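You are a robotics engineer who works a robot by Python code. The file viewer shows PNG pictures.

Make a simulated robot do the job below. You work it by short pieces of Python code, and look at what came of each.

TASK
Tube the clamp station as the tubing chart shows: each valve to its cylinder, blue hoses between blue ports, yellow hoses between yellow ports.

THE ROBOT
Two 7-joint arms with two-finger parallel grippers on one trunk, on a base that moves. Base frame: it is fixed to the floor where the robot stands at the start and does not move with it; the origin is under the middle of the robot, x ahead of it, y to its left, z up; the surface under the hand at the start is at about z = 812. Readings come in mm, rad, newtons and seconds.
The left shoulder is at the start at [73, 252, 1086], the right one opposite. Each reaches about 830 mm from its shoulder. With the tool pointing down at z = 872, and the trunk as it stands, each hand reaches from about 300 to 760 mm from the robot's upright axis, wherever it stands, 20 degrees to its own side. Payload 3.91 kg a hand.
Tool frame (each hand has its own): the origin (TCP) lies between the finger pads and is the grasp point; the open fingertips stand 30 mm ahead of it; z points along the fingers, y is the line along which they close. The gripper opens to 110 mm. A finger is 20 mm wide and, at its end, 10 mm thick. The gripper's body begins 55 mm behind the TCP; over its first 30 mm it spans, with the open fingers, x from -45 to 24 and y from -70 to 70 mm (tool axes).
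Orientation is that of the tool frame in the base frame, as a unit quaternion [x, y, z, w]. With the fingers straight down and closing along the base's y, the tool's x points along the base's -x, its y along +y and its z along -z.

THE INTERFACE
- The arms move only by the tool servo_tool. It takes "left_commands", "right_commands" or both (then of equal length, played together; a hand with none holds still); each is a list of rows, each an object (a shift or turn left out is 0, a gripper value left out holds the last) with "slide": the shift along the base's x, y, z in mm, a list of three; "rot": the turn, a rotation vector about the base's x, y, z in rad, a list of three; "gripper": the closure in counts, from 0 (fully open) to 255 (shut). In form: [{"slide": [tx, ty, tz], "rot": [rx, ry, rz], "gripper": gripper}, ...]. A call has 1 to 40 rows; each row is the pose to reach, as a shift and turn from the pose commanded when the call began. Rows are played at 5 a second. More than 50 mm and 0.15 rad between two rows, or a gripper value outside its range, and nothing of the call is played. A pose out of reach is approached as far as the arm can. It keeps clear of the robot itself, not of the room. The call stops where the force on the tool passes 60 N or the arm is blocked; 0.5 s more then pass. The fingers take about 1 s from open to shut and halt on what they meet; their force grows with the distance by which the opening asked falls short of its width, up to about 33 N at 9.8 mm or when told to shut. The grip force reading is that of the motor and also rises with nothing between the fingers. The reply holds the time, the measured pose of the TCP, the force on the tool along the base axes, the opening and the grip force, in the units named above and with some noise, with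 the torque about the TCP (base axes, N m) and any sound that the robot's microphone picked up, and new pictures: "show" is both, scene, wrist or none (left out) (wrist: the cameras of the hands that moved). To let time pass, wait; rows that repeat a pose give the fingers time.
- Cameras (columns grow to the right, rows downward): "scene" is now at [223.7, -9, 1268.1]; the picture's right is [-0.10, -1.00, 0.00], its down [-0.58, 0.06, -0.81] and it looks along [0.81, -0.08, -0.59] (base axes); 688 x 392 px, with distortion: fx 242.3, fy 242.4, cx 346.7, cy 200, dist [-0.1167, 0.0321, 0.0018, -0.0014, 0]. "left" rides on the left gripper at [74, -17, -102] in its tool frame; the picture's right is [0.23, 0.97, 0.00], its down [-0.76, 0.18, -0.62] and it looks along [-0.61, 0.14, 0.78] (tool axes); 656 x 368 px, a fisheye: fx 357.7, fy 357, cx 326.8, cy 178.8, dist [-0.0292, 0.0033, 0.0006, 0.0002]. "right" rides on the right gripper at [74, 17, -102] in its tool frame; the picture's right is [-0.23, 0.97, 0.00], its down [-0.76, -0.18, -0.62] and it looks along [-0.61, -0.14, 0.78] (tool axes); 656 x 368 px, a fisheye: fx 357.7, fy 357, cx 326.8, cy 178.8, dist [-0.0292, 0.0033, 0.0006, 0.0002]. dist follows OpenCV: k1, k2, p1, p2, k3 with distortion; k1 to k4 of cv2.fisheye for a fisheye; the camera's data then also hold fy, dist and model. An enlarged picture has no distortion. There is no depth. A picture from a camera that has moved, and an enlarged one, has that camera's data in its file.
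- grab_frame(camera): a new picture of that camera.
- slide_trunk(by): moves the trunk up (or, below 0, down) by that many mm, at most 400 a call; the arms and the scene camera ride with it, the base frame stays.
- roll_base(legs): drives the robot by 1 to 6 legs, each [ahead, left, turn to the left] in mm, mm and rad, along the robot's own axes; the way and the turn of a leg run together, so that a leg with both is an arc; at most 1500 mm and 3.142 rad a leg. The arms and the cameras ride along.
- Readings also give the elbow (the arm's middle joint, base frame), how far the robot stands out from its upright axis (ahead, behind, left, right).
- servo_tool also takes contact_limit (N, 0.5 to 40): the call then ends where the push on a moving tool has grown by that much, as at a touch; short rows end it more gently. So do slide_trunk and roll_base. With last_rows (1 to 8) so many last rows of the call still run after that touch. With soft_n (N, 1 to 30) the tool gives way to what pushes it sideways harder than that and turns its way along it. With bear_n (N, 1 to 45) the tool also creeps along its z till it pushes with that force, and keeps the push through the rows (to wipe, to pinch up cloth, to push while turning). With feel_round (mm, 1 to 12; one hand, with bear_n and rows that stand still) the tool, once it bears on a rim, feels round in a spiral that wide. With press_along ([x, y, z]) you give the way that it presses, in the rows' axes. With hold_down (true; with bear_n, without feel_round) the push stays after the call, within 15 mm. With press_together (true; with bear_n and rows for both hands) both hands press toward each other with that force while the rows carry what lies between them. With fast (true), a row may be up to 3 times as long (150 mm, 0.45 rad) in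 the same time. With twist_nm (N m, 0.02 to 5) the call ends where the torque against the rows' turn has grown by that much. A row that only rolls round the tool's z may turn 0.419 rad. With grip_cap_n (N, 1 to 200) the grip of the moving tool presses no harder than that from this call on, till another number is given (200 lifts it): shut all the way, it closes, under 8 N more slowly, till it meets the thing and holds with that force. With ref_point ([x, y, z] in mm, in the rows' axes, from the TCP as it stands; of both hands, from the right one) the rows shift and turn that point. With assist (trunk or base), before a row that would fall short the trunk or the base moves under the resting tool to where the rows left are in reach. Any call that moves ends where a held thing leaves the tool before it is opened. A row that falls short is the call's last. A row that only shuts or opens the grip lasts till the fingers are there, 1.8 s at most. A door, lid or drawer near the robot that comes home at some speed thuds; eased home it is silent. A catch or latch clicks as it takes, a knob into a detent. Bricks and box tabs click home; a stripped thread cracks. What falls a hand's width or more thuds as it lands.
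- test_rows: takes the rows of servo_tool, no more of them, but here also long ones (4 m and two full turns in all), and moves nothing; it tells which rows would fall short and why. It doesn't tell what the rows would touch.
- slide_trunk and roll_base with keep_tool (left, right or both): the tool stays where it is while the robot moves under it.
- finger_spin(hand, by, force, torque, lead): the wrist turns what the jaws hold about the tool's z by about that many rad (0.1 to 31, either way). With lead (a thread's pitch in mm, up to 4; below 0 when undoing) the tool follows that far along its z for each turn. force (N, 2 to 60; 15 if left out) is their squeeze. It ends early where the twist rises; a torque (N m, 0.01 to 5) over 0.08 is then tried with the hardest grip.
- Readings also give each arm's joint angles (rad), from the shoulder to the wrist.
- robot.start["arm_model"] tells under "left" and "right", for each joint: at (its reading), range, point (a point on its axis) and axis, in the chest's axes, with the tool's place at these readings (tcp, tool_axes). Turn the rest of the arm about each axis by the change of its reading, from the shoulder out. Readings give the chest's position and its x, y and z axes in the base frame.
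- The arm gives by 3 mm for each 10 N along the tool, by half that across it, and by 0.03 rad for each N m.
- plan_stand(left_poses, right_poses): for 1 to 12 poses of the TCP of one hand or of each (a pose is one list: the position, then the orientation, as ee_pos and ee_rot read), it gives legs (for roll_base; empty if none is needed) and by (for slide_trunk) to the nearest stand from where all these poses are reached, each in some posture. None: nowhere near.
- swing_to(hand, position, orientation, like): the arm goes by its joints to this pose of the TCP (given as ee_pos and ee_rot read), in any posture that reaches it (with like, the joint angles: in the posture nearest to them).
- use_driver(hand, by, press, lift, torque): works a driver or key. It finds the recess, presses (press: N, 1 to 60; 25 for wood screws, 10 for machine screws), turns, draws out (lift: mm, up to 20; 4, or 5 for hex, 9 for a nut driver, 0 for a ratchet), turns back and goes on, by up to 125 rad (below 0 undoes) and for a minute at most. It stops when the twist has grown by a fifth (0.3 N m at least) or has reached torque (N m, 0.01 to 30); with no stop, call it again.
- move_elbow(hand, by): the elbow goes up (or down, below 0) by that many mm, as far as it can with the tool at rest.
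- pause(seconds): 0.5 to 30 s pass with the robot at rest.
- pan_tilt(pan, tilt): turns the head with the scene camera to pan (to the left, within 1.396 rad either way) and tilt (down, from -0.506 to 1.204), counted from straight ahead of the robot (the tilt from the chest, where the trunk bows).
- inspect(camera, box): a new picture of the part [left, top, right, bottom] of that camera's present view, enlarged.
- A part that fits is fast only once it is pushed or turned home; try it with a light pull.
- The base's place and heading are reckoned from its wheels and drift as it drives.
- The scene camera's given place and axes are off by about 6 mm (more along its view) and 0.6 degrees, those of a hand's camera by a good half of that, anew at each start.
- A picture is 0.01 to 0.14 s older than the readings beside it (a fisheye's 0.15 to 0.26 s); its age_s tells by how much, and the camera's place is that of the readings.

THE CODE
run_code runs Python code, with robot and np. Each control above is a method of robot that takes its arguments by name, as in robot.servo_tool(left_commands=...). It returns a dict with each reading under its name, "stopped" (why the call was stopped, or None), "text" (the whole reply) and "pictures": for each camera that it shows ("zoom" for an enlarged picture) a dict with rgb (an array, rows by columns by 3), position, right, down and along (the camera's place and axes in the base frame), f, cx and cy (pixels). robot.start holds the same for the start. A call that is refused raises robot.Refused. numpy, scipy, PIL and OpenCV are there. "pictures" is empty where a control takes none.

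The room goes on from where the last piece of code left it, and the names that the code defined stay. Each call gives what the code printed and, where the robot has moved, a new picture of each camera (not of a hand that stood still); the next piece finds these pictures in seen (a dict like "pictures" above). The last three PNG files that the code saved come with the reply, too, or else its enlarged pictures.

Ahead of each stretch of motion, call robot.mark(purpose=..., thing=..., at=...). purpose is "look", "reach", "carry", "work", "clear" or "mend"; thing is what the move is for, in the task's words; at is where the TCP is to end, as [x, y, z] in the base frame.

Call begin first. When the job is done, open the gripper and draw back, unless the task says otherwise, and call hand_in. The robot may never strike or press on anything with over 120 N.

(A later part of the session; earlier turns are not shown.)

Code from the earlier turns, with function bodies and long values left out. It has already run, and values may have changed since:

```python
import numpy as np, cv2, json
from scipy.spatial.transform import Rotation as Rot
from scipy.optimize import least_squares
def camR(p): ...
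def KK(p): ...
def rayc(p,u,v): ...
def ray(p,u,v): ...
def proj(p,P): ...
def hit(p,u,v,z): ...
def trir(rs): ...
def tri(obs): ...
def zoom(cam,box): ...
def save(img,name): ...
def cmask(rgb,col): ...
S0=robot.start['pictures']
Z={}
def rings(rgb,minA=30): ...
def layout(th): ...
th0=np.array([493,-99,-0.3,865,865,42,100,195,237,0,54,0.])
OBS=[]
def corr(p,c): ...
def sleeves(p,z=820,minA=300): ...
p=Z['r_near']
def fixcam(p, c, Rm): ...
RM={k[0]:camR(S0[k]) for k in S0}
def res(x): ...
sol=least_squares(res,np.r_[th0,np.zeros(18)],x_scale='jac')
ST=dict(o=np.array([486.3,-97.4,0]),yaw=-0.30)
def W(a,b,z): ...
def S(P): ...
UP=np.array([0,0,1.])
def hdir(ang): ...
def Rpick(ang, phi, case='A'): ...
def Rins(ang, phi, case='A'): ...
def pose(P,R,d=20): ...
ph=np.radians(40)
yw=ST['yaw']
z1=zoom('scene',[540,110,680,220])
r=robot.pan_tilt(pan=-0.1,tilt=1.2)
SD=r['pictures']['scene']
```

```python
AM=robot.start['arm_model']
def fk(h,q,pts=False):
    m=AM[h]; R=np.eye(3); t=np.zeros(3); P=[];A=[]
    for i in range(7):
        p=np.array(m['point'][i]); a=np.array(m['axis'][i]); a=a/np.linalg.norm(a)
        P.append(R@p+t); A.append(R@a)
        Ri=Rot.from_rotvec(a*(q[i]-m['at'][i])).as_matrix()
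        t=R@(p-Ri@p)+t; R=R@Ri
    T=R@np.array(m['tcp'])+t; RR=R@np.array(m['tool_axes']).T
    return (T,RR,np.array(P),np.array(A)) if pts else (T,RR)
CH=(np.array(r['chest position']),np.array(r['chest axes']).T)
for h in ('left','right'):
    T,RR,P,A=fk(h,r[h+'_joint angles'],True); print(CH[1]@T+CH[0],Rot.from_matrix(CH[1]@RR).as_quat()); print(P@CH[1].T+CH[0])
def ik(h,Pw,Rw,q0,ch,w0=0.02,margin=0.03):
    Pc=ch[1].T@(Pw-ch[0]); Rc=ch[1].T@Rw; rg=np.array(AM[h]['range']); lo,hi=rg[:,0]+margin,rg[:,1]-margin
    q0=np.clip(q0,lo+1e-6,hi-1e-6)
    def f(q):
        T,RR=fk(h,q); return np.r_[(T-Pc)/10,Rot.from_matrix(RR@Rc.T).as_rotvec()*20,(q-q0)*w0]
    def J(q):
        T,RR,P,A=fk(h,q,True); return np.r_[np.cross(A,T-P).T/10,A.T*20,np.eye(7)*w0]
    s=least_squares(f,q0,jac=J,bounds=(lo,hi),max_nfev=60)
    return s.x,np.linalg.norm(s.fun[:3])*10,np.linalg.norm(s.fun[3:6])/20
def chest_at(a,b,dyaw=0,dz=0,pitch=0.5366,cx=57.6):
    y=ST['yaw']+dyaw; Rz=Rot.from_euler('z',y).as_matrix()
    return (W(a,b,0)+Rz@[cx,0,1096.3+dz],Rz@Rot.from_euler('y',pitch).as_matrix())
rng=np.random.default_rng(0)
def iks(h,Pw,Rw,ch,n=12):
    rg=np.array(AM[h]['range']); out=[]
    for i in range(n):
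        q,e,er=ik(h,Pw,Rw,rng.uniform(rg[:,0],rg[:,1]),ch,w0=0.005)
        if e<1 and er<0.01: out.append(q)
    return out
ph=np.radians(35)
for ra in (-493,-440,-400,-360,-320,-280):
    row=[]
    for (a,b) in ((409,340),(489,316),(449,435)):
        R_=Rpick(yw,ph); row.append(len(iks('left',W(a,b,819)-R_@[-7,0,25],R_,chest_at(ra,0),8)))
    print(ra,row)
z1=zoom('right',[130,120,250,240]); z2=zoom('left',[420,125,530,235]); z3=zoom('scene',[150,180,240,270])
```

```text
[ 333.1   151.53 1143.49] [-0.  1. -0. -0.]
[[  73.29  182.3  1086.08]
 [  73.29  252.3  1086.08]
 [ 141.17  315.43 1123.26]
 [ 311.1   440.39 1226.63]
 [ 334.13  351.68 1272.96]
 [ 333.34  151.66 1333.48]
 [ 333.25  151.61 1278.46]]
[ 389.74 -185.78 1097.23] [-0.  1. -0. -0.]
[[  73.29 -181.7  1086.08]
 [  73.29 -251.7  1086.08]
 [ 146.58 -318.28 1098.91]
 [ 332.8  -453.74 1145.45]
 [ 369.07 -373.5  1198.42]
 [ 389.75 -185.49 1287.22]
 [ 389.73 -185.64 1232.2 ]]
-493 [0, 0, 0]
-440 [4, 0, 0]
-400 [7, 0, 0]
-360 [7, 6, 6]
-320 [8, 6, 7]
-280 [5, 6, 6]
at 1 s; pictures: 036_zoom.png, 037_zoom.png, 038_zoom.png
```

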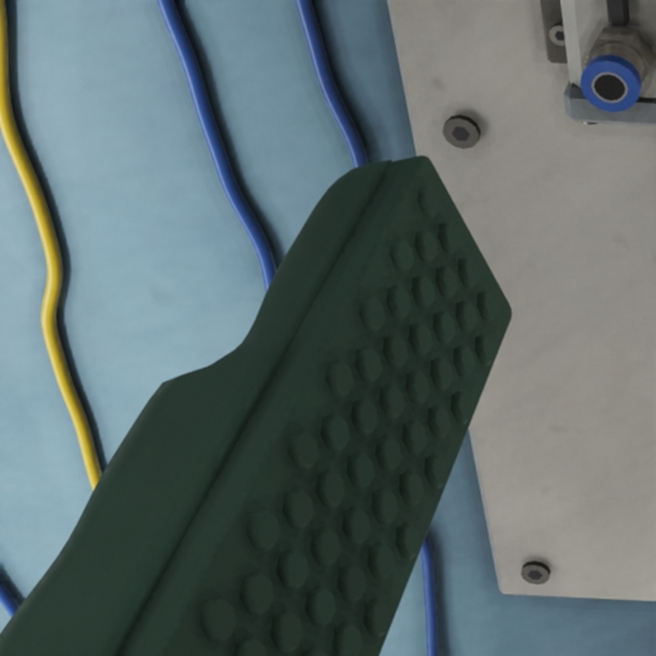

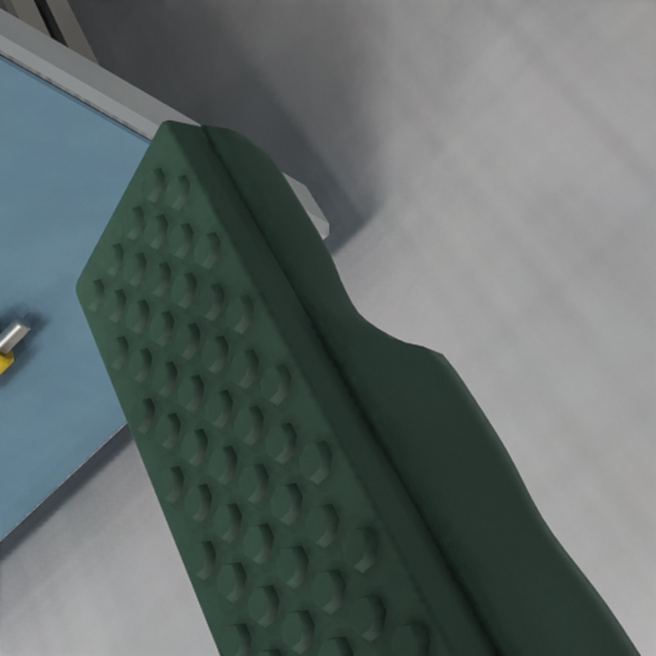

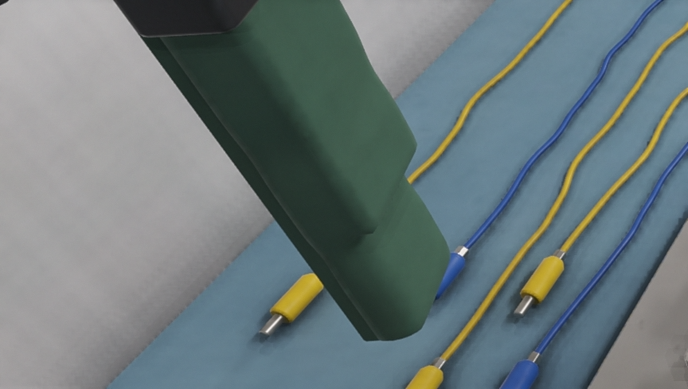

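```python
LAST=r
def tcp(h,r=None):
    r=r or LAST; return np.array(r[h+'_ee_pos'],float),Rot.from_quat(r[h+'_ee_rot']).as_matrix()
for h in ('left','right'):
    P,R=tcp(h); p=robot.grab_frame(camera=h)['pictures'][h]; print(h,R.T@(p['position']-P),(R.T@camR(p)).T.round(4).tolist())
def intool(h,p,u,v,y):
    P,R=tcp(h); o,d=ray(p,u,v); o=R.T@(o-P); d=R.T@d; return o+d*(y-o[1])/d[1]
print(intool('right',z1,427,157,-55),intool('right',z1,511,315,-55))
print(intool('left',z2,163,122,55),intool('left',z2,78,288,55))
F={}
F['r-']=z1;F['l+']=z2
F['r+']=zoom('right',[430,70,540,180]); F['l-']=zoom('left',[125,70,235,180])
ch=zoom('scene',[310,65,480,190])
for k in ('r+','l-'): save(F[k]['rgb'],k+'.png')
save(ch['rgb'],'ch.png')
print('leg',S(hit(SD,248,362,0)))
```

```text
left [  73.7   -19.   -100.41] [[0.2291, 0.9734, -0.0], [-0.7593, 0.1787, -0.6258], [-0.6091, 0.1434, 0.78]]
right [  74.9   18.5 -103.2] [[-0.226, 0.9741, 0.0008], [-0.7612, -0.1761, -0.6242], [-0.6079, -0.1417, 0.7813]]
[  5.64 -55.    27.41] [-14.1  -55.    27.14]
[ 5.72 55.   32.27] [-13.28  55.    31.41]
leg [-74.02 515.82   0.  ]
at 1 s; pictures: r+.png, l-.png, ch.png
```

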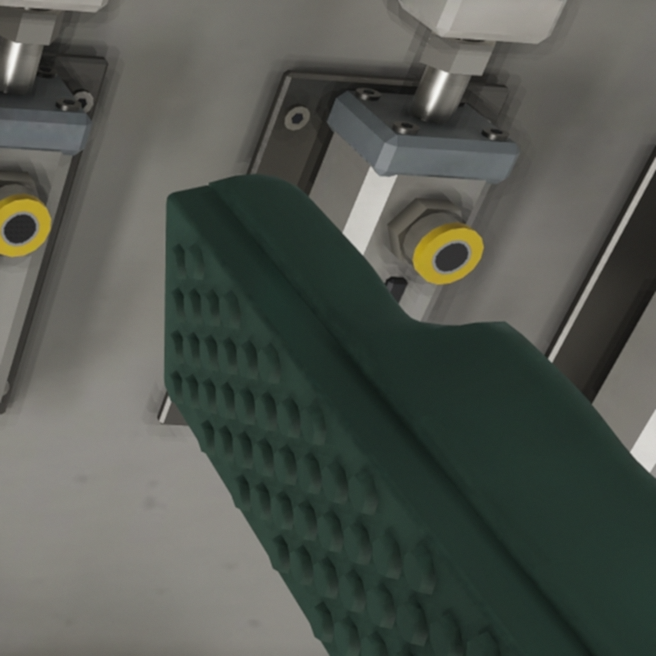

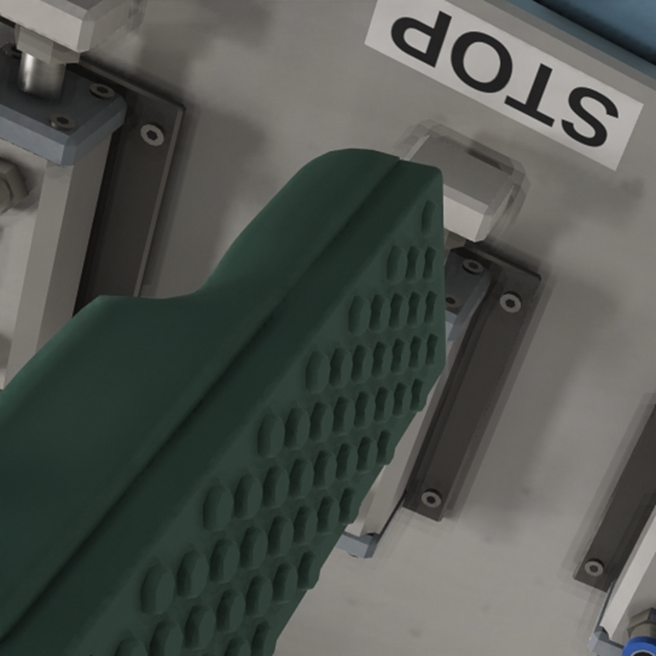

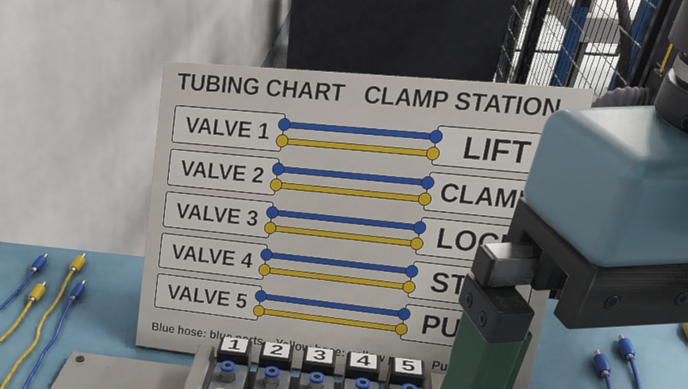

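```python
CAM0={'left':(np.array([74,-17,-102.]),),'right':(np.array([74,17,-102.]),)}
RC0={'left':np.array([[0.2276,0.9738,0],[-0.7602,0.1777,-0.625],[-0.6086,0.1422,0.7806]]).T,'right':np.array([[-0.2276,0.9738,0],[-0.7602,-0.1777,-0.625],[-0.6086,-0.1422,0.7806]]).T}
for h in RC0:
    U,_,Vt=np.linalg.svd(RC0[h]); RC0[h]=U@Vt
G0={h:robot.grab_frame(camera=h)['pictures'][h] for h in RC0}
FC={'right':[(F['r-'],428,155,(10,-55,30)),(F['r-'],512,315,(-10,-55,30)),(F['r+'],167,194,(10,55,30)),(F['r+'],164,388,(-10,55,30))],
    'left':[(F['l+'],163,120,(10,55.1,30)),(F['l+'],76,288,(-10,55.1,30)),(F['l-'],442,168,(10,-55.1,30)),(F['l-'],446,366,(-10,-55.1,30))]}
FR={h:[(camR(G0[h]).T@ray(p,u,v)[1],np.array(X,float)) for p,u,v,X in FC[h]] for h in FC}
for h in FR:
    def f(c):
        R=RC0[h]@Rot.from_rotvec(c[3:]).as_matrix(); o=CAM0[h][0]+c[:3]; r=[]
        for d,X in FR[h]:
            v=R.T@(X-o); r+=list((v[:2]/v[2]-d[:2]/d[2])/0.001)
        return np.r_[r,c[:3]/2.5,c[3:]/0.004]
    s_=least_squares(f,np.zeros(6),x_scale='jac'); print(h,s_.x*[1,1,1,1000,1000,1000],s_.fun[:8])
for uv in [(137,346)]: print('chart BL',S(hit(ch,*uv,812)))
o,d=ray(ch,164,63); o=S(o); d=S(ST['o']+d); t=(199-o[1])/d[1]; print('chart TL',o+t*d)
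print('plate FL',S(hit(ch,69,352,820)))
print('wall',S(hit(SD,218,390,0)),S(hit(SD,235,362,0)))
print('fence',S(hit(S0['right'],0,55,0)),S(hit(S0['right'],35,28,0)))
w=zoom('left',[340,0,560,150]); f1=zoom('right',[0,0,130,200]); f2=zoom('scene',[540,170,688,392])
```

```text
right [ 1.89 -1.78  6.64 -0.16  0.8   3.5 ] [-1.48 -1.79  2.37  1.29 -0.19 -1.51 -0.53  2.12]
left [ 1.47  1.19  4.11 -2.51 -2.68  0.93] [ 1.56 -2.13 -2.69  2.02  0.62 -2.28  0.27  2.67]
chart BL [330.83 194.86 812.  ]
chart TL [ 506.92  199.   1058.64]
plate FL [294.23 260.73 820.  ]
wall [-207.54  592.99    0.  ] [-88.93 575.61   0.  ]
fence [  171.72 -1658.03     0.  ] [   82.26 -1348.47     0.  ]
at 1 s; pictures: 046_zoom.png, 047_zoom.png, 048_zoom.png
```

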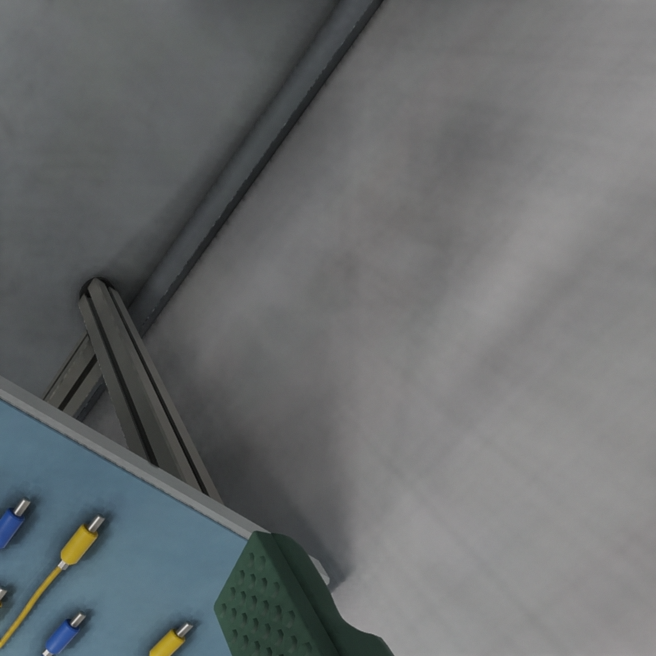

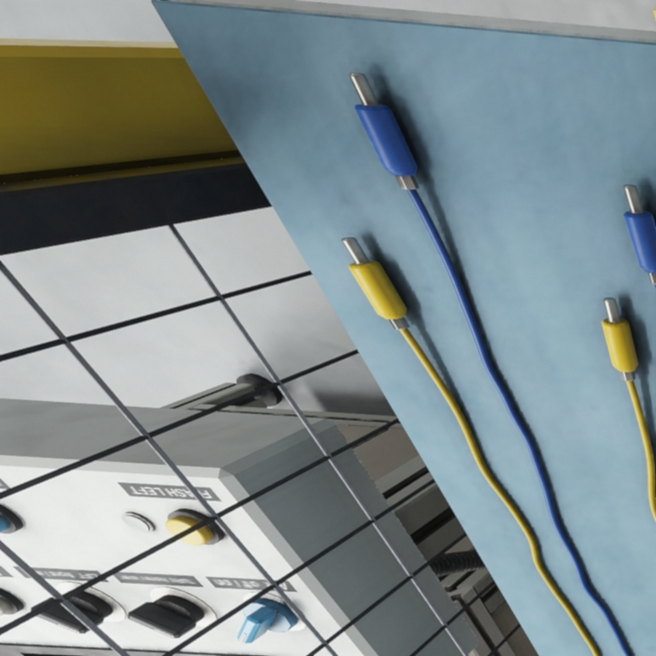

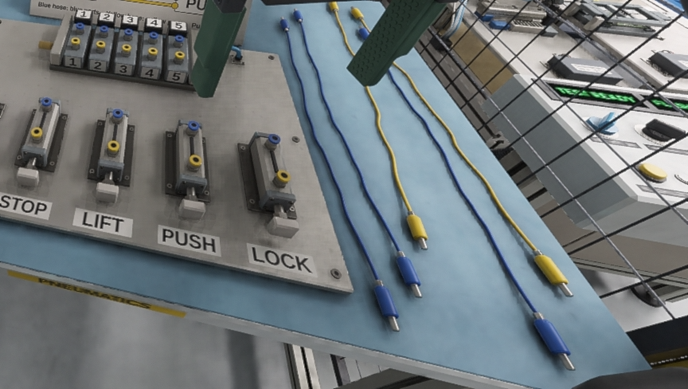

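```python
print('wall',S(hit(w,335,0,0)),S(hit(w,128,305,0)),'leg',S(hit(w,95,288,0)))
fs=zoom('scene',[570,170,688,340]); fr=zoom('right',[0,30,110,290])
A_,Z_=np.meshgrid(np.arange(-100,500,1.5),np.arange(1100,500,-1.5))
def planeimg(p,b):
    c,s=np.cos(ST['yaw']),np.sin(ST['yaw'])
    P=np.c_[A_.ravel()*c-b*s,A_.ravel()*s+b*c,Z_.ravel()]+ST['o']; uv=proj(p,P).astype(np.float32)
    g=cv2.cvtColor(p['rgb'],cv2.COLOR_RGB2GRAY); bh=cv2.morphologyEx(g,cv2.MORPH_BLACKHAT,np.ones((9,9),np.uint8)).astype(np.float32)+1
    return cv2.remap(bh,uv[:,0].reshape(A_.shape),uv[:,1].reshape(A_.shape),1),cv2.remap(p['rgb'],uv[:,0].reshape(A_.shape),uv[:,1].reshape(A_.shape),1)
sc=[]
for b in range(-520,-900,-8):
    i1,_=planeimg(fs,b); i2,_=planeimg(fr,b); m=(i1>0)&(i2>0)
    i1=cv2.GaussianBlur(i1,(0,0),2);i2=cv2.GaussianBlur(i2,(0,0),2)
    if m.sum()>2000: sc.append((round(float(np.corrcoef(i1[m],i2[m])[0,1]),3),b))
print(sorted(sc)[::-1][:8]); b=max(sc)[1]
save(np.hstack([planeimg(fs,b)[1],planeimg(fr,b)[1]]),'fence.png')
```

```text
wall [-514.87  542.14    0.  ] [-90.53 545.48   0.  ] leg [-85.02 486.78   0.  ]
[(0.517, -816), (0.511, -824), (0.509, -808), (0.504, -832), (0.491, -840), (0.489, -776), (0.485, -784), (0.484, -848)]
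at 1 s; pictures: fence.png
```

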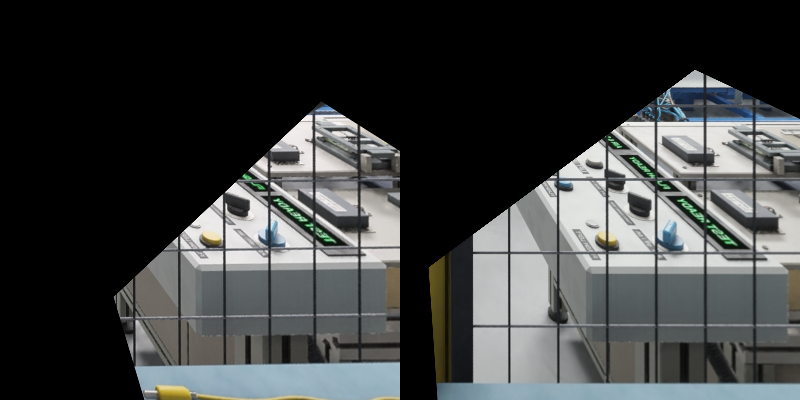

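```python
x,y,hd=LAST['robot x, y, heading']; tgt=W(-340,-22,0); dth=ST['yaw']-hd
d=tgt[:2]-[x,y]; an=-(hd+dth/2); leg=np.array([[np.cos(an),-np.sin(an)],[np.sin(an),np.cos(an)]])@d/np.sinc(dth/2/np.pi)
print(leg,dth)
robot.mark(purpose='reach',thing='far ends of the hoses',at=[float(v) for v in W(-340+335,-22+151,1143)])
LAST=r=robot.roll_base(legs=[[float(leg[0]),float(leg[1]),float(dth)]]); print(r['text']); print(S(r['robot x, y, heading'][:2]+[0]))
```

```text
[157.97   5.67] -0.305
t: 2.8
left_ee_pos: [517.0, 31.9, 1144.3]
left_ee_rot: [0.145, 0.989, -0.001, 0.0]
left_force: [0.4, -0.1, -0.2]
left_moment: [-0.02, -0.01, 0.0]
left_grip_width: 110.3
left_finger_force: 0.0
left_joint angles: [2.609, 0.684, -1.271, 2.094, 2.246, -1.864, 1.576]
left_elbow: [577.6, 315.6, 1228.0]
right_ee_pos: [476.1, -307.6, 1096.4]
right_ee_rot: [0.145, 0.989, 0.001, 0.0]
right_force: [0.4, 0.1, 0.2]
right_moment: [-0.01, 0.02, 0.01]
right_grip_width: 109.9
right_finger_force: 0.0
right_joint angles: [2.281, 0.73, -1.1, 2.063, -1.145, 2.011, -1.682]
right_elbow: [343.1, -548.7, 1142.0]
trunk travel left (down, up): [-350.0, 164.0]
robot x, y, heading: [153.9, -20.3, -0.289]
stands out: [440.0, 306.0, 511.0, 529.0]
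chest position: [209.2, -33.9, 1095.8]
chest axes: [[0.8229, -0.2467, -0.5119], [0.2872, 0.9579, 0.0001], [0.4903, -0.1471, 0.8591]]
head pan, tilt: [-0.098, 0.716]
[-340.34  -24.57    0.  ]
at 3 s; pictures: scene, right, left
```

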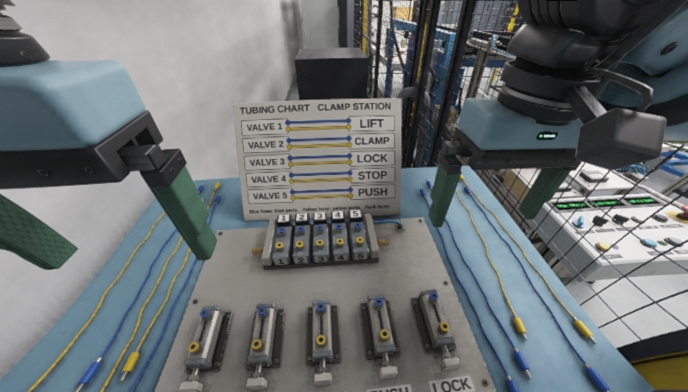

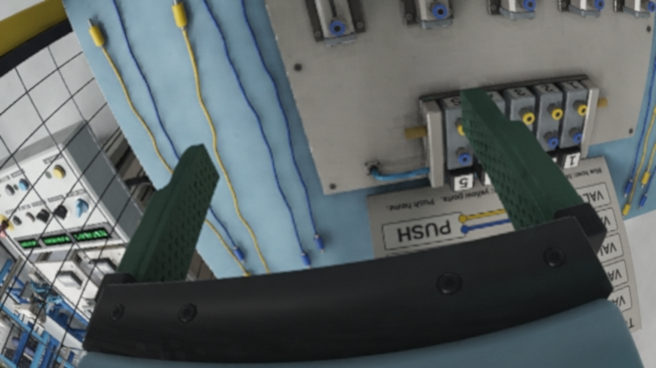

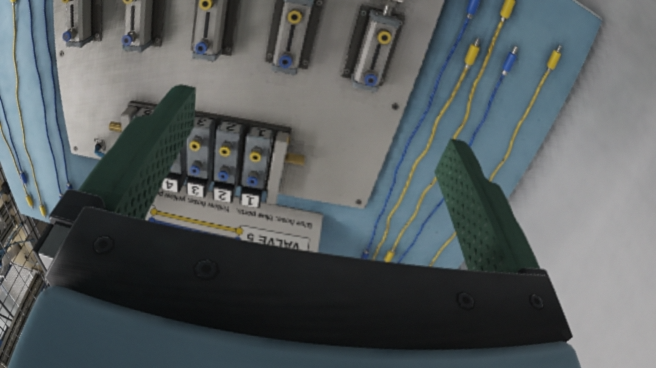

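```python
CAL={'scene':sol.x[12:18].copy(),'left':sol.x[18:24].copy(),'right':sol.x[24:30].copy()}
DIM=np.array([878.8,874.4,41.0,97.7,185.4,226.5,52.8,0.])  # zv zc pv pc vy vb cb ov
STP={0:np.array([486.3,-97.4,-0.30]),1:np.array([486.3,-97.4,-0.30])}; STAND=1
def ports(dim=None,sp=None):
    d=DIM if dim is None else dim; sp=STP[STAND] if sp is None else sp
    return layout([sp[0],sp[1],sp[2],d[0],d[1],d[2],d[3],d[4],d[5],0,d[6],d[7]])
def true(p,base,cam,c=None):
    c=CAL[cam] if c is None else c
    o,R=fixcam(p,c,camR(base)); q=dict(p); q['position']=o; q['right'],q['down'],q['along']=R.T; return q
VIEWS=[]  # dict(cam,stand,pos,R,obs=[(key,dir in camera,sigma)])
for cam in ('scene','left','right'):
    b=S0[cam]; VIEWS.append(dict(cam=cam,stand=0,pos=np.array(b['position']),R=camR(b),obs=[(o[4],camR(b).T@ray(o[1],o[2],o[3])[1]) for o in OBS if o[0]==cam[0]]))
def frame(cam): return robot.grab_frame(camera=cam)['pictures'][cam]
def zbox(b,uv,half):
    H_,W_=b['rgb'].shape[:2]; hx=half; hy=half if W_==656 else half*0.57
    cx=np.clip(uv[0],hx,W_-hx); cy=np.clip(uv[1],hy,H_-hy); return [cx-hx,cy-hy,cx+hx,cy+hy]
def observe(cam,tol=12,add=True,keys=None):
    b=frame(cam); tb=true(b,b,cam); L=ports(); H_,W_=b['rgb'].shape[:2]; todo={}
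    for k,P in L.items():
        if k in USED or (keys and k not in keys): continue
        v=(P-tb['position']); 
        if v@tb['along']/np.linalg.norm(v)<0.45: continue
        uv=proj(tb,P)
        if 8<uv[0]<W_-8 and 8<uv[1]<H_-8: todo[k]=uv
    obs={}
    while todo:
        k0=min(todo,key=lambda k:todo[k][0]); near=[k for k in todo if np.abs(todo[k]-todo[k0]).max()<(70 if cam!='scene' else 45)]
        c=(np.min([todo[k] for k in near],0)+np.max([todo[k] for k in near],0))/2
        near=[k for k in near if np.abs(todo[k]-c).max()<50] or [k0]
        if len(near)==1: c=todo[near[0]]
        z=zoom(cam,zbox(b,c,70 if cam!='scene' else 57)); tz=true(z,b,cam)
        for rg in rings(z['rgb']):
            o,d=ray(tz,rg[1],rg[2]); ks=[k for k in L if k[2]==rg[0] and k not in USED]
            if not ks: continue
            k=min(ks,key=lambda k:np.linalg.norm(np.cross(L[k]-o,d))); dist=np.linalg.norm(L[k]-o)
            dia=rg[3]/z['f']*dist*(rayc(z,rg[1],rg[2])[2])**1.5
            if np.linalg.norm(np.cross(L[k]-o,d))<tol and 7<dia<11.5 and min(rg[1],rg[2],z['rgb'].shape[1]-rg[1],z['rgb'].shape[0]-rg[2])>rg[3]:
                obs[k]=camR(b).T@ray(z,rg[1],rg[2])[1]
        for k in near: todo.pop(k)
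    V=dict(cam=cam,stand=STAND,pos=np.array(b['position']),R=camR(b),obs=list(obs.items()))
    if add and obs: VIEWS.append(V)
    return V
USED=set()
def perp(d):
    e=np.cross(d,[0,1,0.]); e/=np.linalg.norm(e); return np.array([e,np.cross(d,e)])
ZPRI=[]
def BA(verbose=True):
    global DIM
    cams=['scene','left','right']; st=sorted(STP)
    x0=np.r_[DIM,np.concatenate([CAL[c] for c in cams]),np.concatenate([STP[s] for s in st])]
    pre=[(V,np.array([perp(d) for k,d in V['obs']])) for V in VIEWS]
    def f(x,split=False):
        Ls={s:ports(x[:8],x[26+3*i:29+3*i]) for i,s in enumerate(st)}; r=[]
        for V,E in pre:
            c=x[8+6*cams.index(V['cam']):][:6]; o=V['pos']+V['R']@c[:3]; R=V['R']@Rot.from_rotvec(c[3:]).as_matrix()
            v=(np.array([Ls[V['stand']][k] for k,d in V['obs']])-o)@R; n=np.linalg.norm(v,axis=1)
            e=np.einsum('nij,nj->ni',E,v)
            r.append(e if split else (e/np.hypot(0.15,n*0.0005)[:,None]).ravel())
        if split: return r
        for i,sc in enumerate((1,.55,.55)):
            c=x[8+6*i:14+6*i]; r+=[c[:3]/(np.array([3.5,3.5,6])*sc),c[3:]/(0.006*sc)]
        r.append([x[7]/0.3])
        for i,v,s in ZPRI: r.append([(x[i]-v)/s])
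        return np.concatenate(r)
    s_=least_squares(f,x0,x_scale='jac',loss='soft_l1',f_scale=2); x=s_.x
    DIM=x[:8].copy()
    for i,c in enumerate(cams): CAL[c]=x[8+6*i:14+6*i].copy()
    for i,s in enumerate(st): STP[s]=x[26+3*i:29+3*i].copy()
    ST['o']=np.r_[STP[STAND][:2],0]; ST['yaw']=STP[STAND][2]
    if verbose:
        sd=np.sqrt(np.diag(np.linalg.pinv(s_.jac.T@s_.jac)))
        print('dim',DIM,'sd',sd[:8]); print('stand',STP[STAND][:2],round(STP[STAND][2],4),sd[-3:])
        for c in cams: print(c,CAL[c]*[1,1,1,1e3,1e3,1e3])
        print([(V['cam'][0],len(e),round(float(np.sqrt((e**2).mean())),2)) for (V,_),e in zip(pre,f(x,True))][-14:])
for cam in ('scene','left','right'): print(cam,len(observe(cam,tol=16)['obs']))
BA()
zc=zoom('scene',[225,90,410,230]); save(zc['rgb'],'chart.png')
```

```text
scene 20
left 14
right 7
dim [877.43 874.24  41.12  97.9  186.12 227.03  52.83   0.  ] sd [4.18 4.19 0.39 0.91 1.79 2.19 0.51 0.1 ]
stand [489.87 -97.5 ] -0.292 [1.86 1.36 0.  ]
scene [  1.1   -2.77  -7.83  -9.   -10.24  -5.2 ]
left [ 0.82 -0.8  -1.4   0.27 -3.42 -0.58]
right [-0.    0.61  1.49  6.87  0.2   3.21]
[('s', 19, 0.04), ('l', 4, 0.56), ('r', 19, 0.16), ('s', 20, 0.04), ('l', 14, 0.16), ('r', 7, 0.35)]
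at 3 s; pictures: chart.png
```

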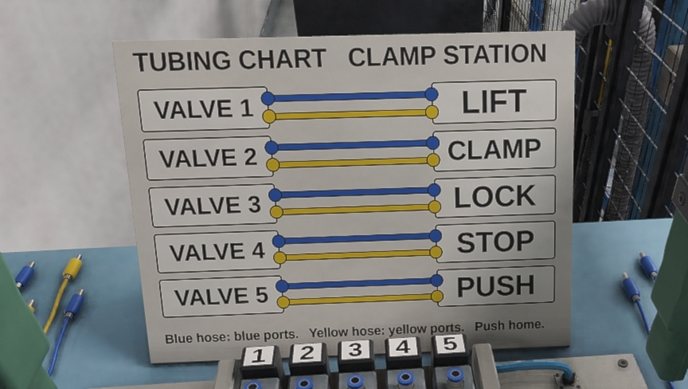

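```python
bs=frame('scene')
zl=true(zoom('scene',[160,160,260,217]),bs,'scene'); zr=true(zoom('scene',[405,155,505,212]),bs,'scene')
save(zl['rgb'],'zl.png'); save(zr['rgb'],'zr.png')
yw=ST['yaw']
def chest(r=None):
    r=r or LAST; return (np.array(r['chest position']),np.array(r['chest axes']).T)
def elb(h,q,ch=None):
    ch=ch or chest(); P=fk(h,q,True)[2]; return S(ch[1]@P[3]+ch[0])
GP=np.array([-7,0,24.7])
ph=np.radians(35)
def show(h,P,R,ch=None,n=24):
    ch=ch or chest()
    for q in sorted(iks(h,P-R@GP,R,ch,n),key=lambda q:q[2]): print('  ',q,elb(h,q,ch).round())
print('pick L'); show('left',W(425,290,819),Rpick(yw,ph))
print('ins L'); show('left',W(227,82,891),Rins(yw-0.3,ph))
print('pick R'); show('right',W(395,-298,819),Rpick(yw,ph))
print('ins R'); show('right',W(227,-82,891),Rins(yw+0.3,ph))
```

```text
pick L
   [ 2.3   0.57 -2.4   1.31 -2.62  0.43  1.78] [  19.  396. 1120.]
   [ 2.3   0.57 -2.4   1.31 -2.62  0.43  1.77] [  19.  396. 1119.]
   [ 2.14  0.68 -2.08  1.31  0.6  -0.53 -1.7 ] [   6.  420. 1080.]
   [ 1.78  0.73 -1.44  1.31  0.58 -0.7  -2.14] [ -16.  432. 1002.]
   [ 1.29  0.43 -0.45  1.31 -2.79  0.95  0.35] [-40. 360. 880.]
   [ 1.29  0.43 -0.44  1.31  0.35 -0.96 -2.8 ] [-40. 358. 879.]
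   [ 1.28  0.42 -0.43  1.31 -2.8   0.96  0.33] [-40. 356. 877.]
   [ 1.26  0.37 -0.35  1.31 -2.83  0.98  0.26] [-41. 343. 870.]
   [ 1.3  -0.19  0.47  1.31 -0.09 -1.05  2.69] [-24. 182. 865.]
   [-0.88  2.54  0.83  1.31  0.55 -0.46 -1.47] [  16.  404. 1109.]
   [-0.88  2.54  0.83  1.31  0.55 -0.46 -1.47] [  16.  404. 1109.]
   [-0.88  2.54  0.83  1.31  0.55 -0.46 -1.47] [  16.  404. 1109.]
   [-0.88  2.54  0.83  1.31 -2.59  0.46  1.67] [  16.  404. 1109.]
   [-0.88  2.53  0.84  1.31  0.55 -0.46 -1.48] [  15.  404. 1108.]
   [-0.93  2.5   0.93  1.31 -2.56  0.49  1.57] [  12.  412. 1096.]
   [-1.05  2.45  1.15  1.31 -2.54  0.55  1.37] [   3.  424. 1069.]
   [ 2.31 -0.33  2.42  1.31  2.54  0.58 -1.9 ] [  50.  144. 1128.]
   [ 2.36 -0.27  2.54  1.31  2.54  0.54 -2.01] [  51.  160. 1142.]
ins L
   [ 2.66  0.45 -2.32  2.02 -2.03  0.75 -1.64] [   3.  358. 1232.]
   [ 2.33  0.63 -1.9   2.02  1.04 -1.07  1.29] [  11.  404. 1139.]
   [ 2.14  0.66 -1.68  2.02  0.99 -1.21  1.19] [  11.  413. 1092.]
   [ 1.98  0.66 -1.49  2.02 -2.2   1.32 -2.03] [   9.  413. 1052.]
   [ 1.72  0.61 -1.19  2.02 -2.31  1.5  -2.18] [  1. 401. 988.]
   [ 1.72  0.61 -1.18  2.02 -2.31  1.5  -2.18] [  1. 401. 986.]
   [ 1.57  0.55 -1.    2.02  0.75 -1.61  0.86] [ -7. 384. 947.]
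   [ 1.5   0.5  -0.91  2.02  0.7  -1.66  0.8 ] [-11. 372. 927.]
   [ 1.37  0.4  -0.74  2.02  0.59 -1.77  0.66] [-23. 342. 889.]
   [ 1.04 -0.3  -0.15  2.02 -0.15 -1.96 -0.18] [-90. 131. 823.]
   [ 1.04 -0.31 -0.14  2.02 -0.16 -1.96 -0.19] [-91. 127. 824.]
   [-0.75  2.54  1.16  2.02  1.06 -1.01  1.32] [  11.  399. 1156.]
   [-0.75  2.54  1.16  2.02  1.06 -1.01  1.32] [  11.  399. 1156.]
   [-0.75  2.54  1.16  2.02 -2.08  1.01 -1.82] [  11.  399. 1156.]
   [-0.75  2.54  1.16  2.02 -2.08  1.01 -1.82] [  11.  399. 1156.]
   [-0.75  2.53  1.17  2.02  1.06 -1.02  1.32] [  11.  400. 1154.]
pick R
   [ 2.14  0.71 -2.04  1.48 -2.65  0.67  1.54] [   1. -467. 1080.]
   [ 1.86  0.76 -1.6   1.49  0.49 -0.78 -1.91] [ -16. -479. 1019.]
   [ 1.77  0.76 -1.47  1.49  0.48 -0.81 -1.99] [ -21. -479. 1001.]
   [ 1.75  0.76 -1.44  1.49  0.48 -0.82 -2.01] [ -22. -479.  997.]
   [ 1.63  0.74 -1.25  1.48 -2.69  0.86  1.01] [ -29. -474.  972.]
   [ 1.14 -0.09  0.18  1.48 -0.02 -1.12  2.95] [ -57. -249.  829.]
   [ 1.14 -0.1   0.2   1.48 -0.03 -1.12  2.93] [ -57. -244.  830.]
   [-0.83  2.54  0.79  1.48  0.46 -0.58 -1.32] [  14. -444. 1123.]
   [-0.86  2.51  0.86  1.48  0.47 -0.6  -1.39] [  12. -450. 1114.]
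   [-0.87  2.51  0.87  1.48 -2.67  0.6   1.75] [  11. -451. 1112.]
   [-1.11  2.4   1.27  1.48  0.5  -0.71 -1.73] [  -6. -475. 1055.]
ins R
   [ 2.28  0.52 -1.84  1.97  1.03 -1.13  1.33] [  30. -412. 1130.]
   [ 1.81  0.52 -1.29  1.97  0.84 -1.49  1.06] [  22. -412. 1004.]
   [ 1.8   0.52 -1.28  1.97  0.83 -1.49  1.05] [  22. -412. 1002.]
   [ 1.71  0.49 -1.17  1.97  0.78 -1.56  0.99] [  17. -404.  976.]
   [ 1.49  0.38 -0.92  1.97  0.63 -1.72  0.81] [   1. -372.  917.]
   [ 1.29  0.18 -0.65  1.97  0.39 -1.86  0.54] [ -27. -313.  860.]
   [ 1.11 -0.13 -0.38  1.97  0.03 -1.94  0.14] [ -68. -217.  825.]
   [ 1.05 -0.32 -0.25  1.97 -0.18 -1.93 -0.09] [ -91. -159.  827.]
   [ 1.04 -0.37 -0.21  1.97 -0.23 -1.92 -0.14] [ -97. -145.  829.]
at 3 s; pictures: zl.png, zr.png
```

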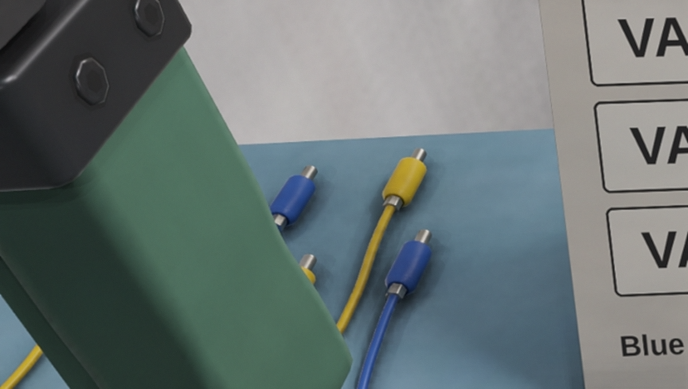

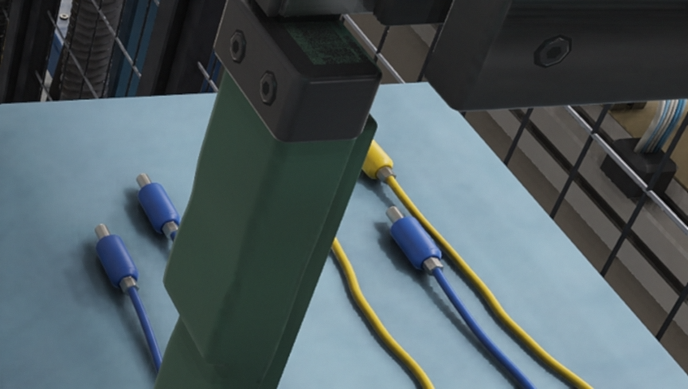

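```python
def S_at(P,st):
    x,y,yaw=STP[st]; c,s=np.cos(yaw),np.sin(yaw); d=np.array(P,float)-[x,y,0]; return np.array([d[0]*c+d[1]*s,-d[0]*s+d[1]*c,d[2]])
p=true(Z['s_Lfar'],S0['scene'],'scene')
FAR={}
for n,(t,c) in dict(L1=((515,188),(481,237)),L2=((516,111),(485,154)),L3=((399,191),(363,240)),L4=((406,110),(371,153)),L5=((236,127),(193,170))).items():
    A=S_at(hit(p,*t,819),0);B=S_at(hit(p,*c,819),0); FAR[n]=(A,B); print(n,A,B,np.linalg.norm(A-B).round(1),np.arctan2(*(A-B)[1::-1]).round(2))
for n,(pp,t,c) in dict(L1=(zl,(425,233),(397,291)),L2=(zl,(421,152),(392,203)),R1=(zr,(101,228),(129,285)),R2=(zr,(142,178),(171,230)),R4=(zr,(391,211),(433,267))).items():
    A=S(hit(pp,*t,819));B=S(hit(pp,*c,819)); print(n,A,B,np.linalg.norm(A-B).round(1),np.arctan2(*(A-B)[1::-1]).round(2))
    if n[0]=='R': FAR[n]=(A,B)
print(S(hit(zr,386,175,819)))
ch=chest()
qL=np.array([2.3,0.57,-2.4,1.31,-2.62,0.43,1.78])
for n in ('L1','L2','L3','L4','L5'):
    A,B=FAR[n]; c=W(*(A+B)/2); R=Rpick(yw+np.arctan2(*(A-B)[1::-1]),ph)
    for hh in (80,0):
        q,e,er=ik('left',c+[0,0,hh]-R@GP,R,qL,ch); print(n,hh,q,round(e,1),round(er,3),elb('left',q).round())
R=Rpick(yw,ph); q1,_,_=ik('left',W(380,300,930)-R@GP,R,np.array([2.1,0.7,-2.0,1.31,-2.5,0.6,1.5]),ch); q0=np.array(LAST['left_joint angles']); print(q1)
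for t in np.linspace(0,1,13):
    q=q0+(q1-q0)*t; T,RR,P,A=fk('left',q,True); f=lambda X:S(ch[1]@X+ch[0]).round()
    print(round(t,2),f(T+RR@[0,0,30]),f(T+RR@[110,-17,-115]),f(P[5]),f(P[3]))
```

```text
L1 [435.49 299.89 819.  ] [394.93 300.6  819.  ] 40.6 -0.02
L2 [500.71 322.19 819.  ] [460.51 322.62 819.  ] 40.2 -0.01
L3 [422.7  347.99 819.  ] [382.51 347.79 819.  ] 40.2 0.0
L4 [491.1  371.95 819.  ] [450.82 372.44 819.  ] 40.3 -0.01
L5 [460.12 441.44 819.  ] [420.65 443.05 819.  ] 39.5 -0.04
L1 [436.93 300.91 819.  ] [396.49 300.64 819.  ] 40.4 0.01
L2 [501.85 322.78 819.  ] [461.34 323.73 819.  ] 40.5 -0.02
R1 [ 411.28 -295.87  819.  ] [ 370.39 -295.48  819.  ] 40.9 -0.01
R2 [ 447.43 -327.94  819.  ] [ 406.93 -327.87  819.  ] 40.5 -0.0
R4 [ 411.65 -436.36  819.  ] [ 370.37 -436.54  819.  ] 41.3 0.0
[ 439.22 -446.89  819.  ]
L1 80 [ 2.47  0.67 -2.37  1.44 -2.35  0.46  1.46] 0.0 0.0 [  -7.  423. 1163.]
L1 0 [ 2.31  0.62 -2.4   1.36 -2.66  0.42  1.78] 0.0 0.0 [  11.  410. 1121.]
L2 80 [ 2.33  0.54 -2.3   1.01 -1.83  0.33  0.92] 0.0 0.0 [  24.  384. 1131.]
L2 0 [ 2.23  0.42 -2.54  0.9  -2.13  0.15  1.42] 0.0 0.0 [  41.  353. 1099.]
L3 80 [ 2.54  0.74 -2.47  1.46 -2.37  0.4   1.49] 0.0 0.0 [ -25.  443. 1172.]
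L3 0 [ 2.33  0.72 -2.41  1.38 -2.7   0.39  1.76] 0.0 0.0 [  -9.  437. 1121.]
L4 80 [ 2.28  0.66 -2.18  1.01 -1.75  0.34  0.68] 0.0 0.0 [   7.  417. 1117.]
L4 0 [ 2.23  0.51 -2.54  0.9  -1.92  0.08  1.15] 0.0 0.0 [  30.  380. 1098.]
L5 80 [ 2.22  0.85 -2.01  1.05 -1.58  0.36  0.3 ] 0.0 0.0 [ -31.  465. 1101.]
L5 0 [ 2.25  0.67 -2.54  0.95 -2.83 -0.04  1.94] 0.5 0.009 [   1.  427. 1100.]
[ 2.37  0.87 -2.02  1.63 -2.34  0.72  1.24]
0.0 [ -10.  132. 1113.] [-120.  114. 1258.] [ -10.  132. 1333.] [ -32.  420. 1226.]
0.08 [  88.  101. 1114.] [ -61.   93. 1220.] [  18.  137. 1319.] [ -31.  424. 1218.]
0.17 [ 183.   92. 1140.] [   7.   84. 1189.] [  44.  143. 1304.] [ -30.  428. 1211.]
0.25 [ 257.   95. 1185.] [  75.   89. 1167.] [  70.  152. 1286.] [ -29.  432. 1203.]
0.33 [ 303.  100. 1234.] [ 139.  106. 1153.] [  94.  162. 1266.] [ -29.  436. 1195.]
0.42 [ 320.   96. 1272.] [ 195.  131. 1144.] [ 117.  174. 1244.] [ -29.  440. 1187.]
0.5 [ 319.   80. 1282.] [ 240.  161. 1138.] [ 137.  188. 1221.] [ -29.  444. 1179.]
0.58 [ 312.   61. 1257.] [ 274.  191. 1134.] [ 155.  203. 1196.] [ -30.  448. 1171.]
0.67 [ 311.   51. 1196.] [ 299.  221. 1130.] [ 171.  219. 1170.] [ -31.  452. 1163.]
0.75 [ 321.   67. 1113.] [ 317.  250. 1125.] [ 185.  238. 1143.] [ -33.  457. 1156.]
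0.83 [ 341.  118. 1028.] [ 328.  276. 1119.] [ 195.  257. 1115.] [ -34.  461. 1148.]
0.92 [367. 200. 962.] [ 333.  299. 1112.] [ 203.  278. 1087.] [ -37.  465. 1140.]
1.0 [388. 300. 933.] [ 333.  317. 1106.] [ 208.  300. 1059.] [ -39.  469. 1133.]
at 3 s; pictures: none, as the robot has not moved
```

```python
from scipy.interpolate import PchipInterpolator
LOG=[]
def tool(h):
    b=frame(h); R=camR(b)@RC0[h].T; return np.array(b['position'])-R@CAM0[h][0],R
def Rof(psi,dl,rho): return Rpick(ST['yaw']+psi,dl)@Rot.from_rotvec([0,0,rho]).as_matrix()
def angles(R,near):
    s_=least_squares(lambda x:np.r_[Rot.from_matrix(Rof(*x)@R.T).as_rotvec(),1e-4*(x-near)],np.array(near,float)); return s_.x
def cnt(w): return float(np.clip(255*(1-w/110.),0,255))
def plan(h,vias,near,gp=None,v=45,w=0.135,start=None,ease=2.5):
    # vias: [a,b,z,psi,delta,rho] of the tool point gp, in the station's axes
    gp=GP if gp is None else gp
    P0,R0=start or tool(h); X=np.array([np.r_[S(P0+R0@gp),angles(R0,near)]]+[list(x) for x in vias],float)
    d=np.diff(X,axis=0); u=np.r_[0,np.cumsum(np.hypot(np.linalg.norm(d[:,:3],axis=1)/v,np.linalg.norm(d[:,3:],axis=1)/w)+1e-6)]
    f=PchipInterpolator(u,X); uu=np.linspace(0,u[-1],300); Y=f(uu)
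    Rs=np.array([Rof(*y[3:]) for y in Y]); Ps=np.array([W(*y[:3]) for y in Y])-Rs@gp
    dr=Rot.from_matrix(Rs[1:]@Rs[:-1].transpose(0,2,1)).magnitude(); c=np.r_[0,np.cumsum(np.maximum(np.linalg.norm(np.diff(Ps,axis=0),axis=1)/v,dr/w)+1e-9)]
    n=int(np.ceil(c[-1]+ease)); k=np.arange(n)+0.5; sp=np.minimum(1,np.minimum(k,n-k)/ease); cc=np.cumsum(sp)/sp.sum()*c[-1]
    Y=f(np.interp(cc,c,uu)); out=[]
    for y in Y:
        R=Rof(*y[3:]); out.append((W(*y[:3])-R@gp,R))
    return (P0,R0),out
def rows(pl,grip=None):
    (P0,R0),out=pl; rs=[]
    for i,(P,R) in enumerate(out):
        d={'slide':[float(x) for x in P-P0],'rot':[float(x) for x in Rot.from_matrix(R@R0.T).as_rotvec()]}
        if grip is not None:
            g=grip(i,len(out)) if callable(grip) else grip
            if g is not None: d['gripper']=float(g)
        rs.append(d)
    return rs
def sim(h,pl,q=None,every=4):
    q=np.array(LAST[h+'_joint angles']) if q is None else q; ch=chest()
    for i,(P,R) in enumerate(pl[1]):
        q,e,er=ik(h,P,R,q,ch,w0=0.05)
        if i%every==0 or i==len(pl[1])-1: print(i,S(P+R@GP).round(),q,round(e,1),round(er,3),elb(h,q).round())
    return q
def brief(h,r):
    global LAST
    LAST=r; extra=[l for l in r['text'].split('\n') if not l.startswith(('left_','right_','t:','trunk travel','robot x','stands out','chest ','head pan'))]
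    P,R=tool(h); Pr,Rr=tcp(h,r); LOG.append((h,P,R,Pr,Rr))
    print(f"t={r['t']} stop={r['stopped']} gp={S(P+R@GP)} F={r[h+'_force']} M={r[h+'_moment']} w={r[h+'_grip_width']} ff={r[h+'_finger_force']} q={r[h+'_joint angles']} elbow={S(r[h+'_elbow']).round()} chestz={r['chest position'][2]} bias={R.T@(Pr-P)}",extra)
    return r
def go(h,pl,grip=None,**k):
    return brief(h,robot.servo_tool(**{h+'_commands':rows(pl,grip) if isinstance(pl,tuple) else pl},**k))
def mark(purpose,thing,P): robot.mark(purpose=purpose,thing=thing,at=[float(x) for x in P])
A1=true(ch if False else Z['s_valve'],S0['scene'],'scene')
s0=true(S0['scene'],S0['scene'],'scene'); tz=true(zc,bs,'scene')
o1,d1=ray(s0,338,107); o2,d2=ray(tz,112,40)
def Sray(o,d,st): return S_at(o,st),S_at(o+d,st)-S_at(o,st)
print('chart TL',trir([Sray(o1,d1,0),Sray(o2,d2,1)]),'BL',S(hit(tz,150,362,812)),'BR',S(hit(tz,572,344,812)))
ch=chest()
R=Rof(0,ph,0); Pp=W(360,-300,905)-R@GP
q1,_,_=ik('right',Pp,R,np.array([2.2,0.7,-1.9,1.6,-2.3,0.7,1.3]),ch); q0=np.array(LAST['right_joint angles']); print(q1)
for t in np.linspace(0,1,9):
    q=q0+(q1-q0)*t; T,RR,P,A=fk('right',q,True); f=lambda X:S(ch[1]@X+ch[0]).round()
    print(round(t,2),f(T+RR@[0,0,30]),f(T+RR@[110,17,-115]),f(P[5]),f(P[3]))
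pl=plan('right',[[220,-290,1010,0.15,1.0,-1.7],[360,-300,905,0,ph,0]],[0,1.57,-np.pi]); print(len(pl[1])); sim('right',pl)
print(robot.test_rows(right_commands=rows(pl))['text'])
```

```text
chart TL (array([ 467.8 ,  195.42, 1068.58]), [2.4514953360457645, 2.4514953360456024]) BL [327.36 204.46 812.  ] BR [ 315.43 -212.44  812.  ]
[ 2.25  0.85 -1.92  1.73 -2.49  0.84  1.35]
0.0 [  47. -206. 1066.] [ -63. -189. 1211.] [  47. -205. 1286.] [ -10. -474. 1145.]
0.12 [  95. -193. 1042.] [  -7. -134. 1182.] [  74. -206. 1261.] [ -12. -477. 1140.]
0.25 [ 145. -191. 1019.] [  68. -102. 1159.] [  99. -210. 1233.] [ -13. -480. 1136.]
0.38 [ 196. -199.  997.] [ 147. -100. 1143.] [ 122. -217. 1203.] [ -16. -484. 1132.]
0.5 [ 244. -214.  977.] [ 217. -123. 1133.] [ 142. -227. 1171.] [ -18. -488. 1127.]
0.62 [ 286. -234.  959.] [ 268. -164. 1126.] [ 159. -241. 1138.] [ -21. -492. 1122.]
0.75 [ 322. -257.  942.] [ 298. -214. 1118.] [ 172. -258. 1103.] [ -24. -496. 1118.]
0.88 [ 349. -280.  926.] [ 311. -266. 1104.] [ 182. -277. 1069.] [ -27. -500. 1113.]
1.0 [ 368. -300.  908.] [ 313. -317. 1081.] [ 188. -300. 1034.] [ -31. -504. 1109.]
27
0 [  56. -205. 1070.] [ 2.31  0.74 -1.14  2.07 -1.15  1.98 -1.68] 0.0 0.0 [ -14. -477. 1150.]
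4 [ 119. -245. 1051.] [ 2.26  0.89 -1.17  2.08 -1.43  1.84 -1.49] 0.0 0.0 [ -43. -513. 1131.]
8 [ 181. -279. 1028.] [ 2.16  0.99 -1.19  2.06 -1.69  1.64 -1.17] 0.0 0.0 [ -64. -535. 1107.]
12 [ 234. -292. 1002.] [ 2.04  1.   -1.2   2.02 -1.93  1.47 -0.72] 0.0 0.0 [ -66. -536. 1083.]
16 [ 281. -296.  974.] [ 1.91  0.96 -1.18  1.95 -2.16  1.33 -0.22] 0.0 0.0 [ -59. -529. 1056.]
20 [ 321. -299.  944.] [ 1.77  0.9  -1.12  1.86 -2.37  1.21  0.28] 0.0 0.0 [ -51. -517. 1022.]
24 [ 354. -300.  912.] [ 1.61  0.82 -1.02  1.75 -2.57  1.13  0.78] 0.0 0.0 [ -46. -498.  983.]
26 [ 360. -300.  905.] [ 1.58  0.8  -0.99  1.73 -2.6   1.12  0.87] 0.0 0.0 [ -45. -493.  974.]
right hand would fall short: row 27 (row 27: joint 7 at its end (1 is at the shoulder); short by 1.0 mm and 2.81 rad; another posture of the arm reaches the last pose; with assist the robot looks for a place from which the rows are in reach)
at 3 s; pictures: scene
```

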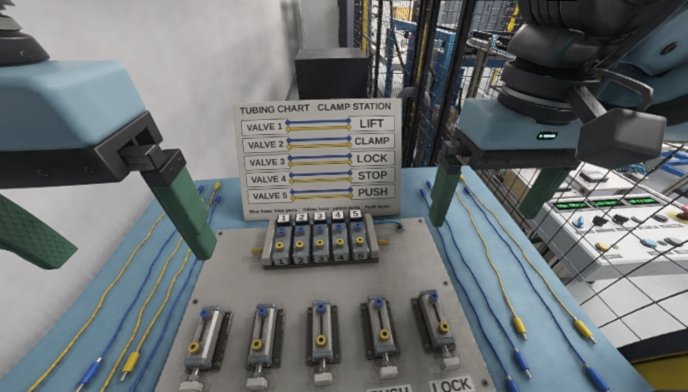

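```python
def rows(pl,grip=None):
    (P0,R0),out=pl; rs=[]; prev=np.zeros(3)
    for i,(P,R) in enumerate(out):
        v=Rot.from_matrix(R@R0.T).as_rotvec(); n=np.linalg.norm(v)
        if n>1e-6:
            v2=v*(n-2*np.pi)/n
            if np.linalg.norm(v2-prev)<np.linalg.norm(v-prev): v=v2
        prev=v
        d={'slide':[float(x) for x in P-P0],'rot':[float(x) for x in v]}
        if grip is not None:
            g=grip(i,len(out)) if callable(grip) else grip
            if g is not None: d['gripper']=float(g)
        rs.append(d)
    return rs
print(robot.test_rows(right_commands=rows(pl))['text'])
fs1=true(zoom('scene',[540,160,688,392]),bs,'scene'); br=frame('right'); fr1=true(zoom('right',[0,30,150,290]),br,'right')
A_,Z_=np.meshgrid(np.arange(-100,600,1.5),np.arange(1100,600,-1.5))
ims=[planeimg(fs1,-600),planeimg(fr1,-600)]
save(np.hstack([i[1] for i in ims]),'fence.png')
from scipy.signal import find_peaks
for im,p in zip(ims,(fs1,fr1)):
    m=im[0]>0; colp=(im[0]*m).sum(0)/np.maximum(m.sum(0),30); rowp=(im[0]*m).sum(1)/np.maximum(m.sum(1),30)
    print(S(p['position']),A_[0][find_peaks(colp,prominence=15,distance=15)[0]],Z_[:,0][find_peaks(rowp,prominence=15,distance=15)[0]])
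wt=true(w,S0['left'],'left')
print('wall',S_at(hit(wt,335,0,0),0),S_at(hit(wt,128,305,0),0),'leg',S_at(hit(wt,95,288,0),0))
bl=frame('left'); wl=true(zoom('left',[500,0,656,150]),bl,'left'); save(wl['rgb'],'wl.png')
print('corner',S(hit(true(bl,bl,'left'),603,22,812)))
```

```text
every row is in reach
[-127.56  -29.22 1267.23] [-67.   -4.   47.   98.  149.  198.5 249.5 350.  401. ] [1059.5 1019.   987.5  942.5  867.5  765.5  738.5  684.5  639.5]
[ -27.02 -186.47 1196.81] [ -5.5  45.5  96.5 147.5 200.  251. ] [1070.  1014.5  938.   861.5  785.   639.5]
wall [-512.18  539.25    0.  ] [-88.02 541.52   0.  ] leg [-82.65 482.86   0.  ]
corner [-134.67  520.55  812.  ]
at 3 s; pictures: scene, fence.png, wl.png
```

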